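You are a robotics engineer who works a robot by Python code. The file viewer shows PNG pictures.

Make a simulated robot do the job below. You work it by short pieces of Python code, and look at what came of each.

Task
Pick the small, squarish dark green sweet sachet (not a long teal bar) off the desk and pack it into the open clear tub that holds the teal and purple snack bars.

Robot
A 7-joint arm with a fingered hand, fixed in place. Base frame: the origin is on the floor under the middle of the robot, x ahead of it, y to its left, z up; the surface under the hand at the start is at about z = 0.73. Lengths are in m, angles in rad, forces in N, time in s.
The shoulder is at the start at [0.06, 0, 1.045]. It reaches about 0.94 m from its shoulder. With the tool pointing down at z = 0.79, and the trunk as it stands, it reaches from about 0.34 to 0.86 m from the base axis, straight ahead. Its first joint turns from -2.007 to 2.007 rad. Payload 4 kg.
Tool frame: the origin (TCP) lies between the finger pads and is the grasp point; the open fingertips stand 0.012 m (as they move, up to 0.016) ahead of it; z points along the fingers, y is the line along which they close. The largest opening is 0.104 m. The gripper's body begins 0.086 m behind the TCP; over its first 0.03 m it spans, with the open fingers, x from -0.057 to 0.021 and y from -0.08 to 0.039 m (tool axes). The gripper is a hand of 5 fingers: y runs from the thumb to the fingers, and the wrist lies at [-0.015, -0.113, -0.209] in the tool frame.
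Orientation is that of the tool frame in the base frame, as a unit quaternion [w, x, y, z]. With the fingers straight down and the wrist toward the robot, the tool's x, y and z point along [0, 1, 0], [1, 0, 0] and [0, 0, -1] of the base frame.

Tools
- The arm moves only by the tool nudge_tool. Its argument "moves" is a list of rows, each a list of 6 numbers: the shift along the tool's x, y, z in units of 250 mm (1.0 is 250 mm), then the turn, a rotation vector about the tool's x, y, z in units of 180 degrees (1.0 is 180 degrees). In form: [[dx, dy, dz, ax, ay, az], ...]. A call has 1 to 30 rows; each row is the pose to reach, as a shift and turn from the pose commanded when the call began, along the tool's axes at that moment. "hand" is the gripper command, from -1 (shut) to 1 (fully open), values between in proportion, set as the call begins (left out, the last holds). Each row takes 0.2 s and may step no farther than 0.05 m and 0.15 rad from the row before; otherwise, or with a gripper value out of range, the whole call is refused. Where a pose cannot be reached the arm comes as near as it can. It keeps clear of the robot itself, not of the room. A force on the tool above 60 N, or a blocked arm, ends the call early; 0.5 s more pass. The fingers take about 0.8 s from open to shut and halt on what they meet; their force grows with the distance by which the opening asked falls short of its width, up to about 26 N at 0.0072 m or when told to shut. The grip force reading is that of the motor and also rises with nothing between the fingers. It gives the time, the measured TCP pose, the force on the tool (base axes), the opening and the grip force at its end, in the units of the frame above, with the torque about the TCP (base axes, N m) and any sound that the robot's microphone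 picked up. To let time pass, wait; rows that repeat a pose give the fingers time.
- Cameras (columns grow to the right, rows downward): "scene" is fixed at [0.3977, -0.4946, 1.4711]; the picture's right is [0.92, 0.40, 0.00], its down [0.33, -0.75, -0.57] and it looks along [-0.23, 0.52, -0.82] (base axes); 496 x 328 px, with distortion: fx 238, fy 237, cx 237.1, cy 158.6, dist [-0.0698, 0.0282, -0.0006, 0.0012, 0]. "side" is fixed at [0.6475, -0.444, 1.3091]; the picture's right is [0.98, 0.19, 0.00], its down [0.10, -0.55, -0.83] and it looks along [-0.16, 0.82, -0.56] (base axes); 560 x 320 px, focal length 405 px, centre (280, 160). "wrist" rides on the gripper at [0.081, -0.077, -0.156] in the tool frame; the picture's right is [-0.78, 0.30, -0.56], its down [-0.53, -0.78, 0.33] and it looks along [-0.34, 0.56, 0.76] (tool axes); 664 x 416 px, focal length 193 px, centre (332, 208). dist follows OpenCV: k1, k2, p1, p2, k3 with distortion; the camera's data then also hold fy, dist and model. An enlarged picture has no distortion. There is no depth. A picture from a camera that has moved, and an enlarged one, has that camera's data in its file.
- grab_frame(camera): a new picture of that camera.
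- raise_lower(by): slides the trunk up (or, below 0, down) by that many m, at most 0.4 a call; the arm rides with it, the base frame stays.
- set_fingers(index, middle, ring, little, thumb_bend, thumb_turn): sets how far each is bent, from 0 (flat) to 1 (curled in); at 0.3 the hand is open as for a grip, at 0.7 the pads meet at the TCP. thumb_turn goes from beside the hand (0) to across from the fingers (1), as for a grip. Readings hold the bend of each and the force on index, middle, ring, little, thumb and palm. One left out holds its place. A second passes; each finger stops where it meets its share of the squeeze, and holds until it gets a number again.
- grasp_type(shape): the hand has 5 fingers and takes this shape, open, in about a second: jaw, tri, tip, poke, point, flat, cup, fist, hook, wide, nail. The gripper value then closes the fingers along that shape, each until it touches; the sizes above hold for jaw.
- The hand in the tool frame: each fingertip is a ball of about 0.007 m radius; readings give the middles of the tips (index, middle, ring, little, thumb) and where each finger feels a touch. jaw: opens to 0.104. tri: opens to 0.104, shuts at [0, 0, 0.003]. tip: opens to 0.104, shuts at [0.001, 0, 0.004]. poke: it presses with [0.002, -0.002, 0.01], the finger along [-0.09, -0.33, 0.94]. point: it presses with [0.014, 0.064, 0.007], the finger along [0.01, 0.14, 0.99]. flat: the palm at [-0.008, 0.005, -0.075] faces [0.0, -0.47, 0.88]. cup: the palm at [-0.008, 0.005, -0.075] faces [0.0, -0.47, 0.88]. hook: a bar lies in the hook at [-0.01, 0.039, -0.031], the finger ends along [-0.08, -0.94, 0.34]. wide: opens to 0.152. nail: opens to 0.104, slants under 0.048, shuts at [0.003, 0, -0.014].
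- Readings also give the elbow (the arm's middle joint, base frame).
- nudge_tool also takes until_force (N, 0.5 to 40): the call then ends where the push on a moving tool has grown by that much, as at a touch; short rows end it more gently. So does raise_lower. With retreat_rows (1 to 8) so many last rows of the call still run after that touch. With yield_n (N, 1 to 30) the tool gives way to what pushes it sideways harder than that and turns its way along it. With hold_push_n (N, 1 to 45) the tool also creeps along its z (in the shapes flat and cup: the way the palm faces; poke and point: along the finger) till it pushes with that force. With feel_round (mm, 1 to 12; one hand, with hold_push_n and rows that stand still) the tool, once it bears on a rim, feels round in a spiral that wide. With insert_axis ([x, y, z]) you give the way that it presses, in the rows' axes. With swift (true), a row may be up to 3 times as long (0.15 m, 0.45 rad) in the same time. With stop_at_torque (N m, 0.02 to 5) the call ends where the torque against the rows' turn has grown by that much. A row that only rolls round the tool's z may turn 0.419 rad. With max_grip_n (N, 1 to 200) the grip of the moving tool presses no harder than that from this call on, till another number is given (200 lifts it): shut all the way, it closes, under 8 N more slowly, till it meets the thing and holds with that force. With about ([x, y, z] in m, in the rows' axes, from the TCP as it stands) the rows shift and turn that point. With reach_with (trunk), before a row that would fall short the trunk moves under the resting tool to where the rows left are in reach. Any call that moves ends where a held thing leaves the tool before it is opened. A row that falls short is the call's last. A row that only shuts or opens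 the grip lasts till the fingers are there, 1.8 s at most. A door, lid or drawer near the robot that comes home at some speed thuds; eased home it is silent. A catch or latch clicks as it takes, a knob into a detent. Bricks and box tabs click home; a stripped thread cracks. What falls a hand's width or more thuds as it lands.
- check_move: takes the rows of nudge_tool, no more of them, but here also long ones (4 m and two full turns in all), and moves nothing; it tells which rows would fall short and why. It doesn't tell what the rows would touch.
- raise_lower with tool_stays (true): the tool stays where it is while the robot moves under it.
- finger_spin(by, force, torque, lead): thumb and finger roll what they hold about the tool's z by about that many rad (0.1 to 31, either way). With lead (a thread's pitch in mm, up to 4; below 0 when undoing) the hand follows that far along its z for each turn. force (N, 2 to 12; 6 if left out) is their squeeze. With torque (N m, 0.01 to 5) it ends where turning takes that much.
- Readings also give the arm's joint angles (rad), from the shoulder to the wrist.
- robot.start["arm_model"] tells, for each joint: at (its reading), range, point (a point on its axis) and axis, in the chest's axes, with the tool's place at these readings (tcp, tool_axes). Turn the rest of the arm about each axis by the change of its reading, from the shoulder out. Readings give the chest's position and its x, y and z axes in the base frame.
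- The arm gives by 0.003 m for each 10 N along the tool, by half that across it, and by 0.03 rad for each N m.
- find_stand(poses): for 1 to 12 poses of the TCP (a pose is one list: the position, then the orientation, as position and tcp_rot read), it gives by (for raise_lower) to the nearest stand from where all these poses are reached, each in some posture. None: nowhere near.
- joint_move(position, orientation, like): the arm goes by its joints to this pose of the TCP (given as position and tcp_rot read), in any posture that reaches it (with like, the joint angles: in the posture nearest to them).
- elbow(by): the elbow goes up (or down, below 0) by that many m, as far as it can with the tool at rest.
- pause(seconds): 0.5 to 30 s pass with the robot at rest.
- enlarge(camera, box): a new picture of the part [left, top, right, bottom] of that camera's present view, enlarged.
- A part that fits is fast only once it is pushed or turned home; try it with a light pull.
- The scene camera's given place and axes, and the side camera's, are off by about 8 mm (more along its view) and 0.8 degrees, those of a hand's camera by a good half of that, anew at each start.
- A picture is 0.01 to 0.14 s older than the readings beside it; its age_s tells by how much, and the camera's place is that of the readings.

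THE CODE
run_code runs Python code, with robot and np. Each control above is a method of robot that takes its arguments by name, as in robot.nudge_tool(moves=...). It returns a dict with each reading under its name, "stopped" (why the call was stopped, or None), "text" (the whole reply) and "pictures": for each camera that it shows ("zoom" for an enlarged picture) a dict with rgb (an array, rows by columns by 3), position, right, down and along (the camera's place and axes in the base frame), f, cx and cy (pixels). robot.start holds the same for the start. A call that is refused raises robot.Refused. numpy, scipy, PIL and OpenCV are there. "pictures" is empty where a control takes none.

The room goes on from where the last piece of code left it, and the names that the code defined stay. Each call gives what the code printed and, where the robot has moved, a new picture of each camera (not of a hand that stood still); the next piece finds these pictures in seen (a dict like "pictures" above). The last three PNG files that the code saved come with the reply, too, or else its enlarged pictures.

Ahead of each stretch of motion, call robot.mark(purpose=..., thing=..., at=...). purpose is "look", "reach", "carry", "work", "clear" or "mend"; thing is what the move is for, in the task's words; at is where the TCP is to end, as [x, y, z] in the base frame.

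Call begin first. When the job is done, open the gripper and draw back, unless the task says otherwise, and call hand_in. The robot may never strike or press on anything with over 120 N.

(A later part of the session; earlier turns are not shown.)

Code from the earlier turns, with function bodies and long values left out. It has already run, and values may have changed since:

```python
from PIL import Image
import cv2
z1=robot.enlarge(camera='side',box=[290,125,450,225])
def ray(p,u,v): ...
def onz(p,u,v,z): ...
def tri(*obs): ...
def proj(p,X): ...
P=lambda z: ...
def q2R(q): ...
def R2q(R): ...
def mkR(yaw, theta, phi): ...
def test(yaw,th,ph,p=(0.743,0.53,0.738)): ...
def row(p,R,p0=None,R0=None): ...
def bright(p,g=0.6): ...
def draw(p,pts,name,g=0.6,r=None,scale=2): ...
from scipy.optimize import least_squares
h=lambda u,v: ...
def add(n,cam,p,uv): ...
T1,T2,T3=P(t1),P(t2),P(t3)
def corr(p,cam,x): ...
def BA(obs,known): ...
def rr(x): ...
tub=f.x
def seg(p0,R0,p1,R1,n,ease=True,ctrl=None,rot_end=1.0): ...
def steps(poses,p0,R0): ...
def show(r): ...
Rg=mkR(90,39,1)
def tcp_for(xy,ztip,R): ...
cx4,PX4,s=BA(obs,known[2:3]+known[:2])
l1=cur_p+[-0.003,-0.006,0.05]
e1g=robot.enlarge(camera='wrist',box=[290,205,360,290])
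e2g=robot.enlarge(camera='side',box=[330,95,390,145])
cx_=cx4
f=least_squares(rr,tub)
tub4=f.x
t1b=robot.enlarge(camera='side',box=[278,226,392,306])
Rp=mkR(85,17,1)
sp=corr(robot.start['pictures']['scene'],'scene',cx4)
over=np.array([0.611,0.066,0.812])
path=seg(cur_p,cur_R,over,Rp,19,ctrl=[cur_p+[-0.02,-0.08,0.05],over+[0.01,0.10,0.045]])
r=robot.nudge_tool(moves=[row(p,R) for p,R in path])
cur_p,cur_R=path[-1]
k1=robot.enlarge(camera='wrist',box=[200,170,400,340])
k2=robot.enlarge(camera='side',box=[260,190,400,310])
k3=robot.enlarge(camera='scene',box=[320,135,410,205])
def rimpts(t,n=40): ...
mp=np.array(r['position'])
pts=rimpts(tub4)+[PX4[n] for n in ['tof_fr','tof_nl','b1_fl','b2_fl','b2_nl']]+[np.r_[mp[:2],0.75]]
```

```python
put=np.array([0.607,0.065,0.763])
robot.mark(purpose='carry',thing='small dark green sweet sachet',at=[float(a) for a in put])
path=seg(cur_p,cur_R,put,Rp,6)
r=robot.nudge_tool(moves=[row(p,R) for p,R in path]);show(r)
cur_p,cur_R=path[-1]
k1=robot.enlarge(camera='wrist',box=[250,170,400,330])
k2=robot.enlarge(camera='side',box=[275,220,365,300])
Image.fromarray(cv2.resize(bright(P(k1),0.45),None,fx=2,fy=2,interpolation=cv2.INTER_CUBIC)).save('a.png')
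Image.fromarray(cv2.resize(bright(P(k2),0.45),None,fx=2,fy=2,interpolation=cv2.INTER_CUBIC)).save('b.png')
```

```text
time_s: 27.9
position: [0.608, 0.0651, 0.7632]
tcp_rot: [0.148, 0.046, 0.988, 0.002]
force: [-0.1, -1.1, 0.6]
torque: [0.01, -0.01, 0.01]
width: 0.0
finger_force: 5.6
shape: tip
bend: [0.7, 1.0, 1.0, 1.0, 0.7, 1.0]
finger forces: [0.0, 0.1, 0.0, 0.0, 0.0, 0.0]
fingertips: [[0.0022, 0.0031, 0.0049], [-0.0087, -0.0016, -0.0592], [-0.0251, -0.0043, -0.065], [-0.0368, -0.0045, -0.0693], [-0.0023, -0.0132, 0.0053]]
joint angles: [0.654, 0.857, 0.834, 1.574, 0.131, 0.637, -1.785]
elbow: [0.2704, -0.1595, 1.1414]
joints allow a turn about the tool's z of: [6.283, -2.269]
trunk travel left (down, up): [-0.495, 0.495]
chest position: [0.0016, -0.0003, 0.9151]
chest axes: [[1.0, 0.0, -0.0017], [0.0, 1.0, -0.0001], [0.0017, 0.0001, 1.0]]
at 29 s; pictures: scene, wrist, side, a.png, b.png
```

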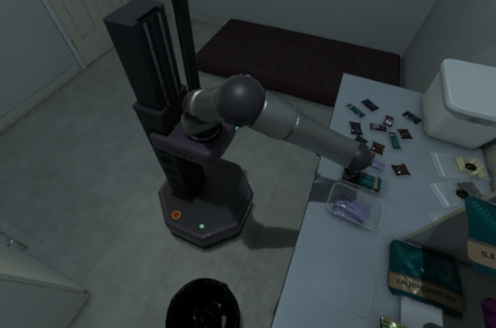

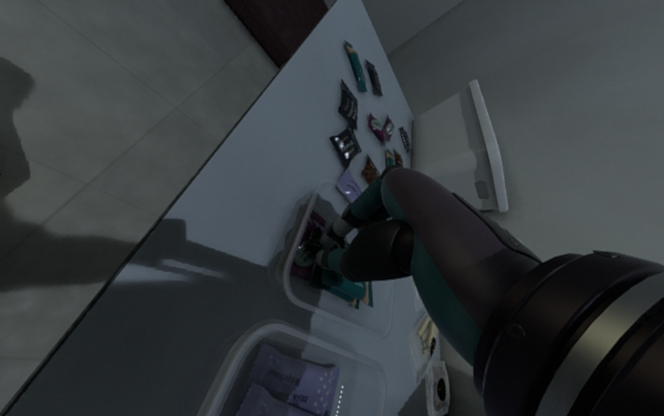

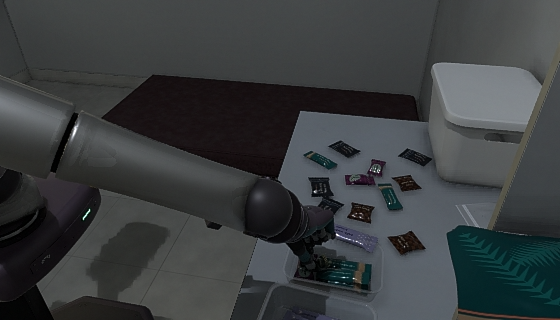

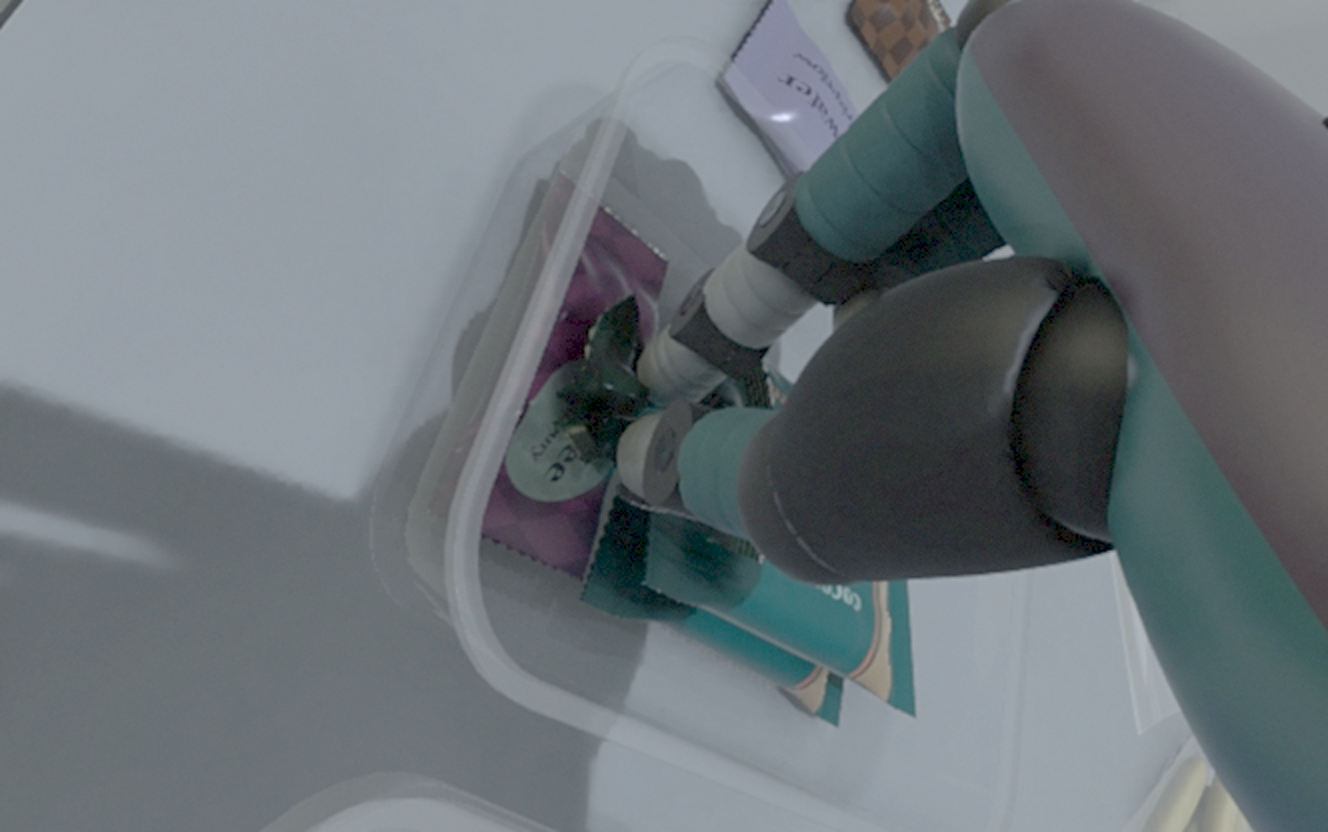

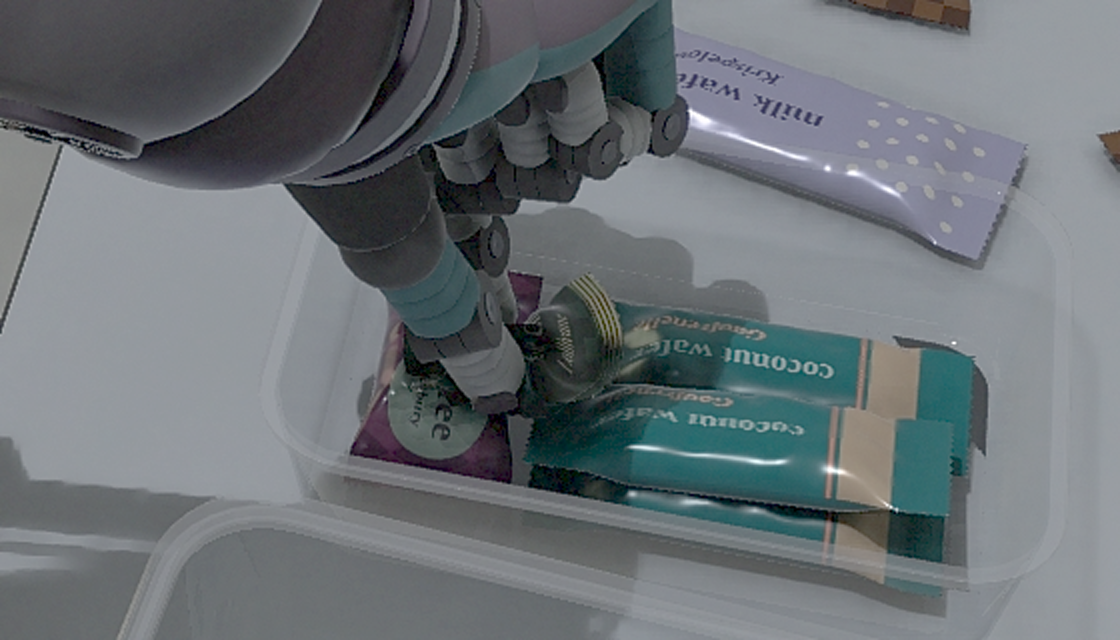

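```python
robot.mark(purpose='clear',thing='small dark green sweet sachet',at=[float(a) for a in put])
r=robot.nudge_tool(moves=[[0,0,0,0,0,0]],hand=0.03);show(r)
k1=robot.enlarge(camera='wrist',box=[250,170,400,330])
k2=robot.enlarge(camera='side',box=[275,220,365,300])
Image.fromarray(cv2.resize(bright(P(k1),0.45),None,fx=2,fy=2,interpolation=cv2.INTER_CUBIC)).save('a.png')
Image.fromarray(cv2.resize(bright(P(k2),0.45),None,fx=2,fy=2,interpolation=cv2.INTER_CUBIC)).save('b.png')
```

```text
time_s: 30.7
position: [0.608, 0.0651, 0.7631]
tcp_rot: [0.148, 0.046, 0.988, 0.002]
force: [0.3, 0.6, 0.0]
mean force: [0.07, 0.15, 0.06]
torque: [-0.01, 0.03, 0.01]
width: 0.0537
finger_force: 0.1
shape: tip
bend: [0.49, 0.93, 0.95, 0.96, 0.49, 1.0]
finger forces: [0.0, 0.0, 0.0, 0.1, 0.0, 0.0]
fingertips: [[-0.0004, 0.0343, 0.0042], [-0.0092, -0.004, -0.047], [-0.025, -0.0067, -0.056], [-0.0366, -0.0076, -0.0617], [0.0, -0.0352, 0.003]]
joint angles: [0.654, 0.857, 0.834, 1.574, 0.131, 0.635, -1.785]
elbow: [0.2704, -0.1595, 1.1414]
joints allow a turn about the tool's z of: [6.283, -2.269]
trunk travel left (down, up): [-0.495, 0.495]
chest position: [0.0016, -0.0003, 0.9151]
chest axes: [[1.0, 0.0, -0.0017], [0.0, 1.0, -0.0001], [0.0017, 0.0001, 1.0]]
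at 31 s; pictures: scene, wrist, side, a.png, b.png
```

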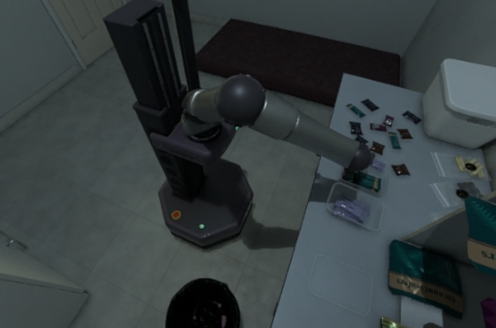

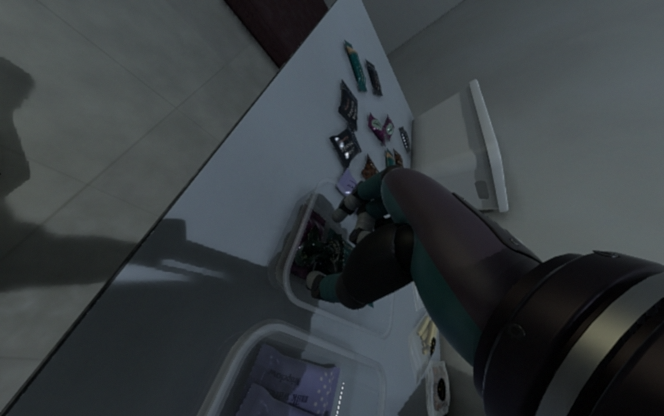

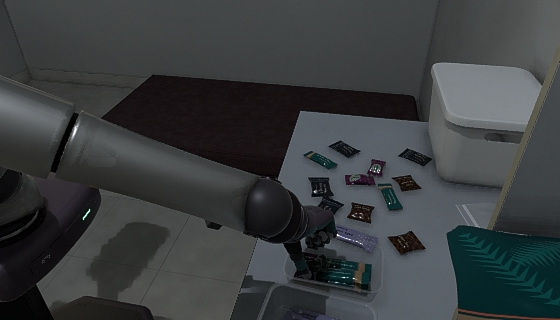

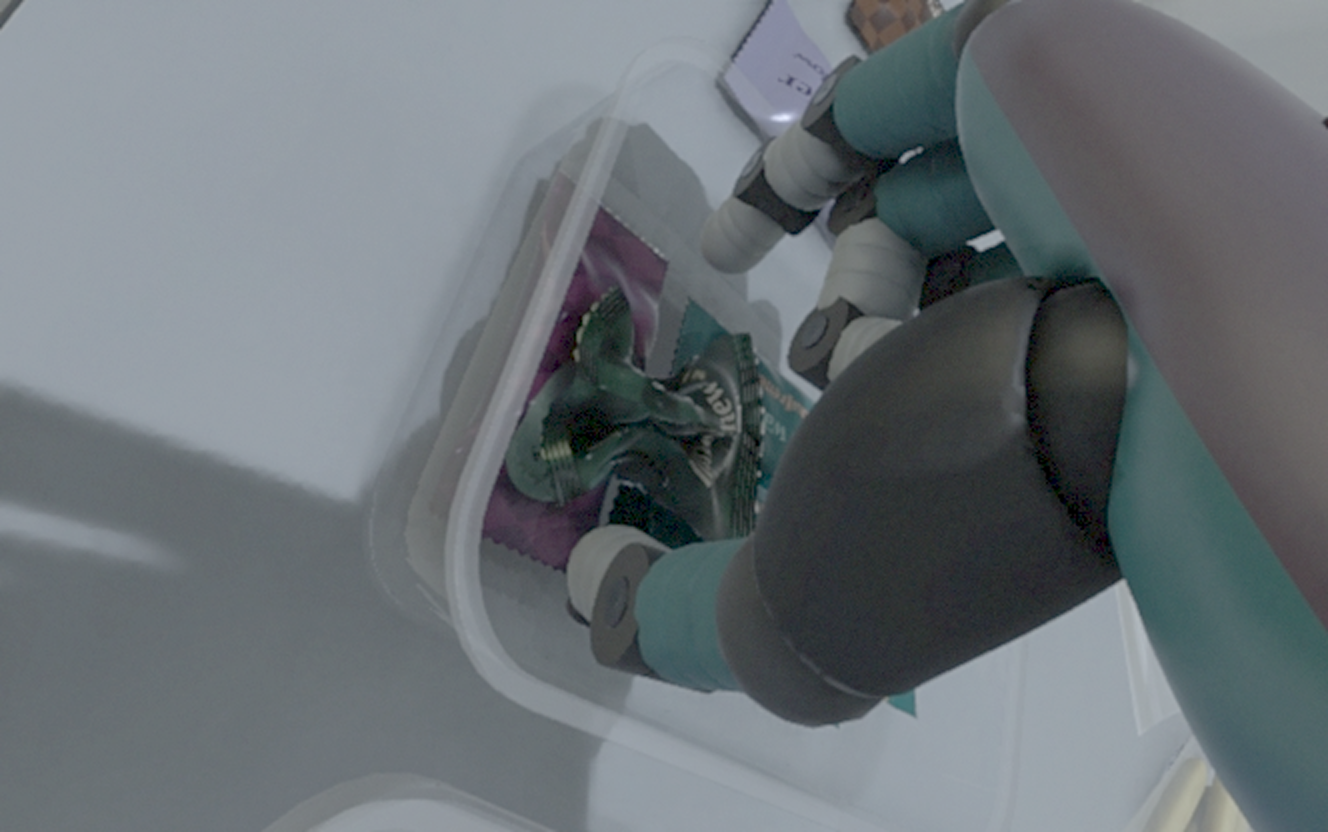

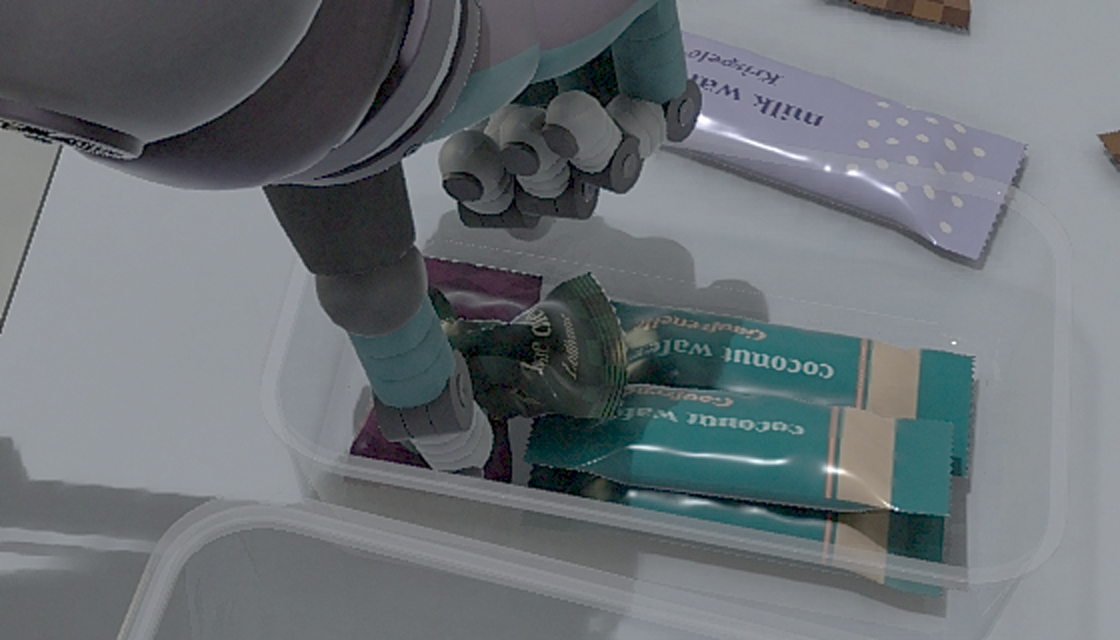

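```python
end=np.array([0.545,0.075,0.915])
robot.mark(purpose='clear',thing='open clear tub',at=[float(a) for a in end])
path=[(cur_p+np.array(d),Rp) for d in [(0,0,0.008),(-0.001,0,0.025),(-0.004,0,0.05)]]
r=robot.nudge_tool(moves=[row(p,R) for p,R in path]);print(r['stopped'],r['force'])
cur_p,cur_R=path[-1]
path=seg(cur_p,cur_R,end,Rp,5)
r=robot.nudge_tool(moves=[row(p,R) for p,R in path],hand=1);show(r)
cur_p,cur_R=path[-1]
k1=robot.enlarge(camera='wrist',box=[230,230,380,350])
k2=robot.enlarge(camera='side',box=[278,226,392,306])
k3=robot.enlarge(camera='scene',box=[310,85,450,235])
for z,n in ((k1,'a.png'),(k2,'b.png'),(k3,'c.png')):
    Image.fromarray(cv2.resize(bright(P(z),0.5),None,fx=2,fy=2,interpolation=cv2.INTER_CUBIC)).save(n)
```

```text
None [-0.1, 0.1, 0.8]
time_s: 33.3
position: [0.5447, 0.0759, 0.9146]
tcp_rot: [0.148, 0.046, 0.988, 0.003]
force: [0.3, -1.7, -0.2]
torque: [-0.01, 0.01, 0.02]
width: 0.092
finger_force: 0.0
shape: tip
bend: [0.31, 0.93, 0.95, 0.96, 0.34, 0.97]
finger forces: [0.1, 0.0, 0.0, 0.0, 0.1, 0.1]
fingertips: [[-0.0002, 0.0593, 0.002], [-0.0092, -0.004, -0.047], [-0.025, -0.0067, -0.056], [-0.0357, -0.008, -0.062], [0.0001, -0.0599, 0.0008]]
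joint angles: [0.846, 0.466, 1.007, 1.655, 0.305, 0.878, -1.698]
elbow: [0.1646, -0.117, 1.2256]
joints allow a turn about the tool's z of: [1.047, -2.269]
trunk travel left (down, up): [-0.495, 0.495]
chest position: [0.001, -0.0001, 0.9149]
chest axes: [[1.0, 0.0, -0.0011], [0.0, 1.0, -0.0003], [0.0011, 0.0003, 1.0]]
at 35 s; pictures: scene, wrist, side, a.png, b.png, c.png
```

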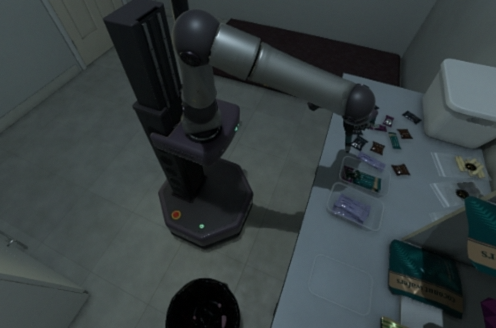

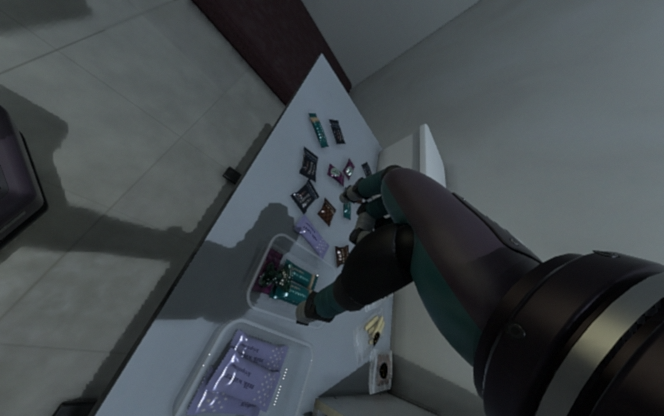

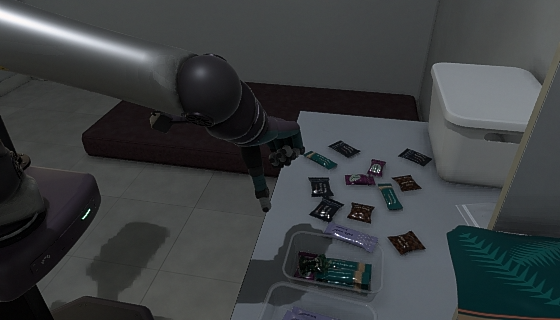

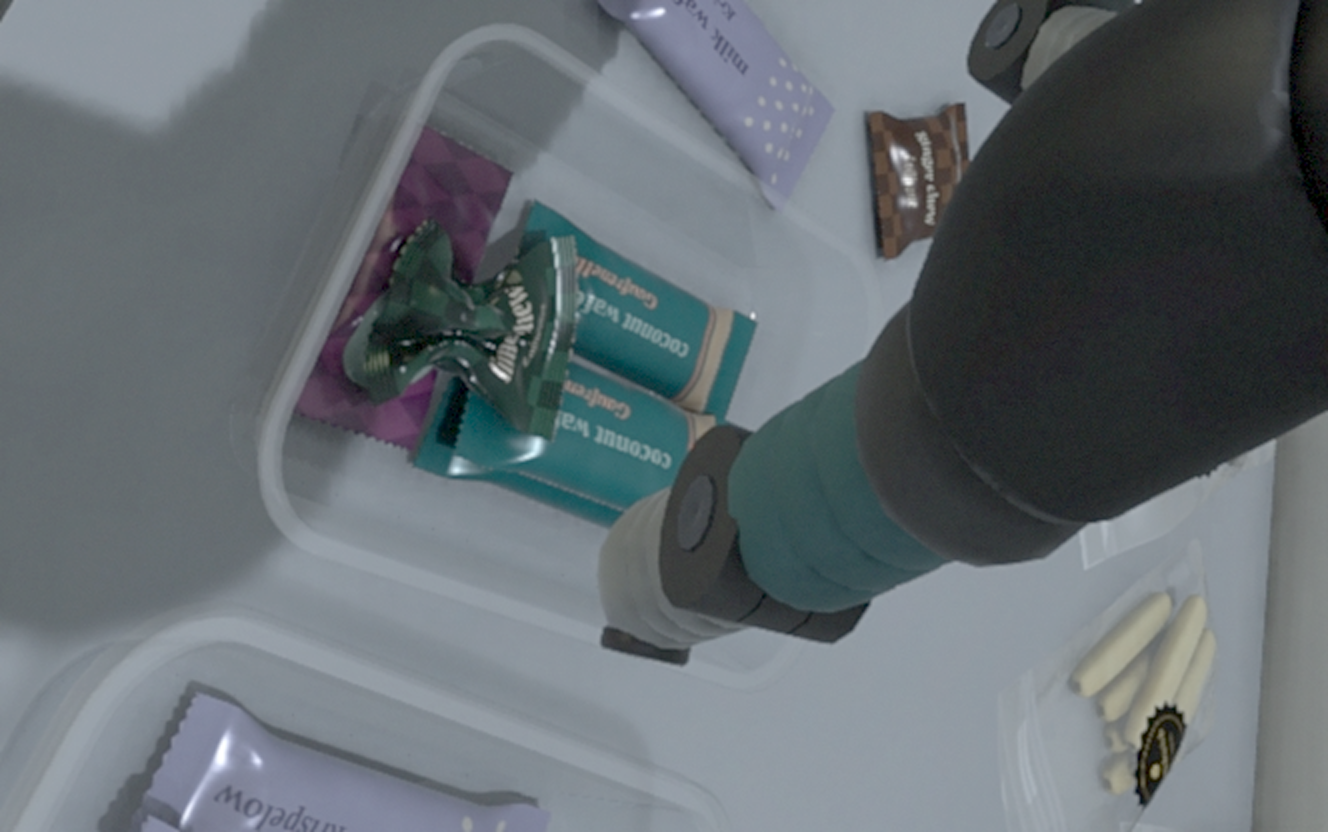

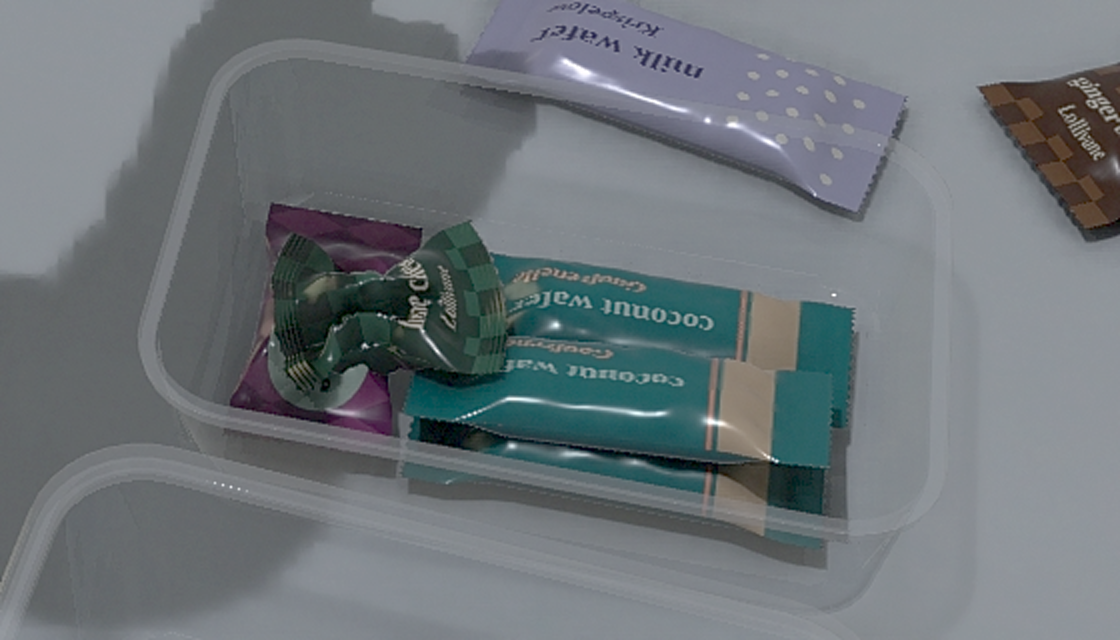

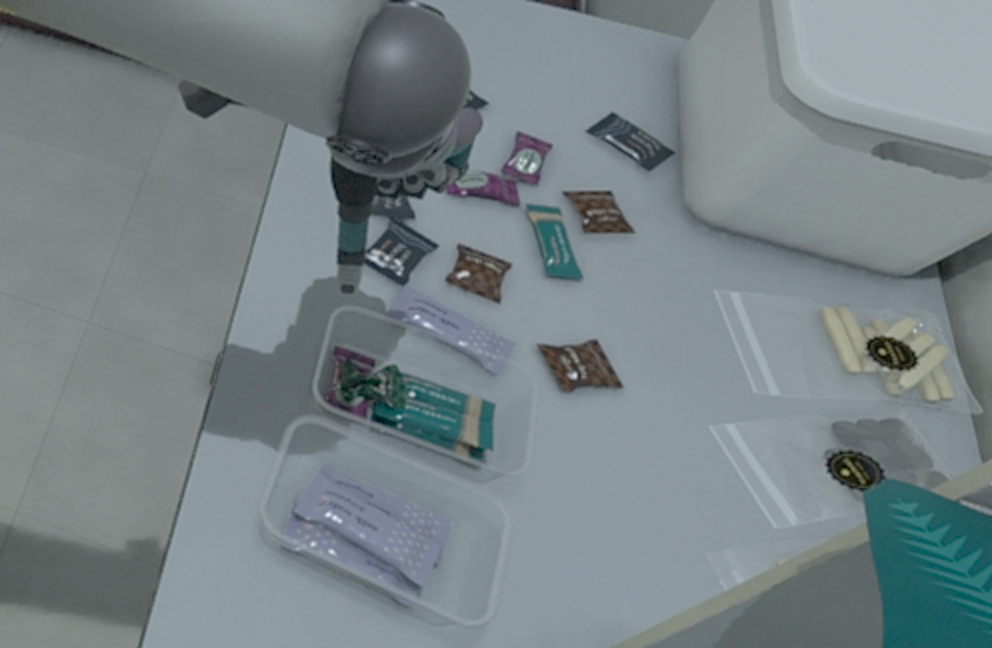

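```python
A=corr(P(k2),'side',cx4);B=corr(P(k1),'wrist',cx4)
for s_,w_ in [((470,222),(573,237)),((505,372),(551,438)),((297,233),(432,220)),((303,396),(378,402)),((424,228),(512,172))]:
    print(tri((A,*h(*s_)),(B,*h(*w_))))
print('rim z',tub4[-1])
k4=robot.enlarge(camera='side',box=[290,125,450,225])
Image.fromarray(np.vstack([bright(P(z1)),bright(P(k4))])).save('a.png')
```

```text
(array([0.627 , 0.0858, 0.7578]), [0.0001, 0.0001])
(array([0.6387, 0.0419, 0.7604]), [0.0004, 0.0004])
(array([0.5891, 0.0758, 0.7564]), [0.0004, 0.0004])
(array([0.597 , 0.0371, 0.7496]), [0.0005, 0.0005])
(array([0.6159, 0.0988, 0.7395]), [0.0003, 0.0003])
rim z 0.7730522252433447
at 37 s; pictures: a.png
```

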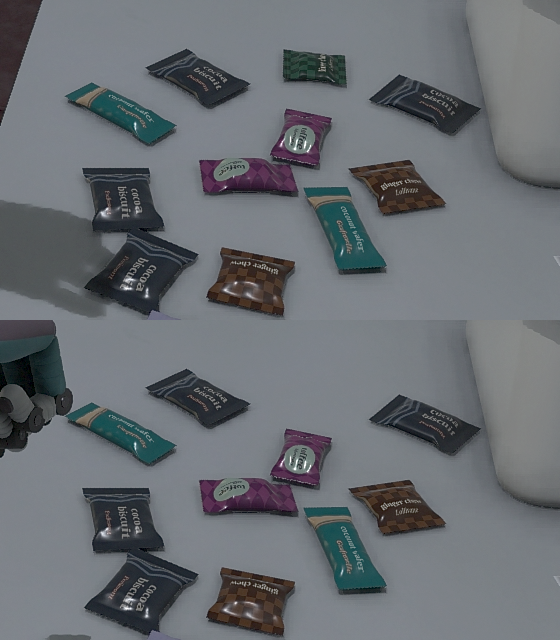

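Request:
hand_in()

```text
Handed in.
```

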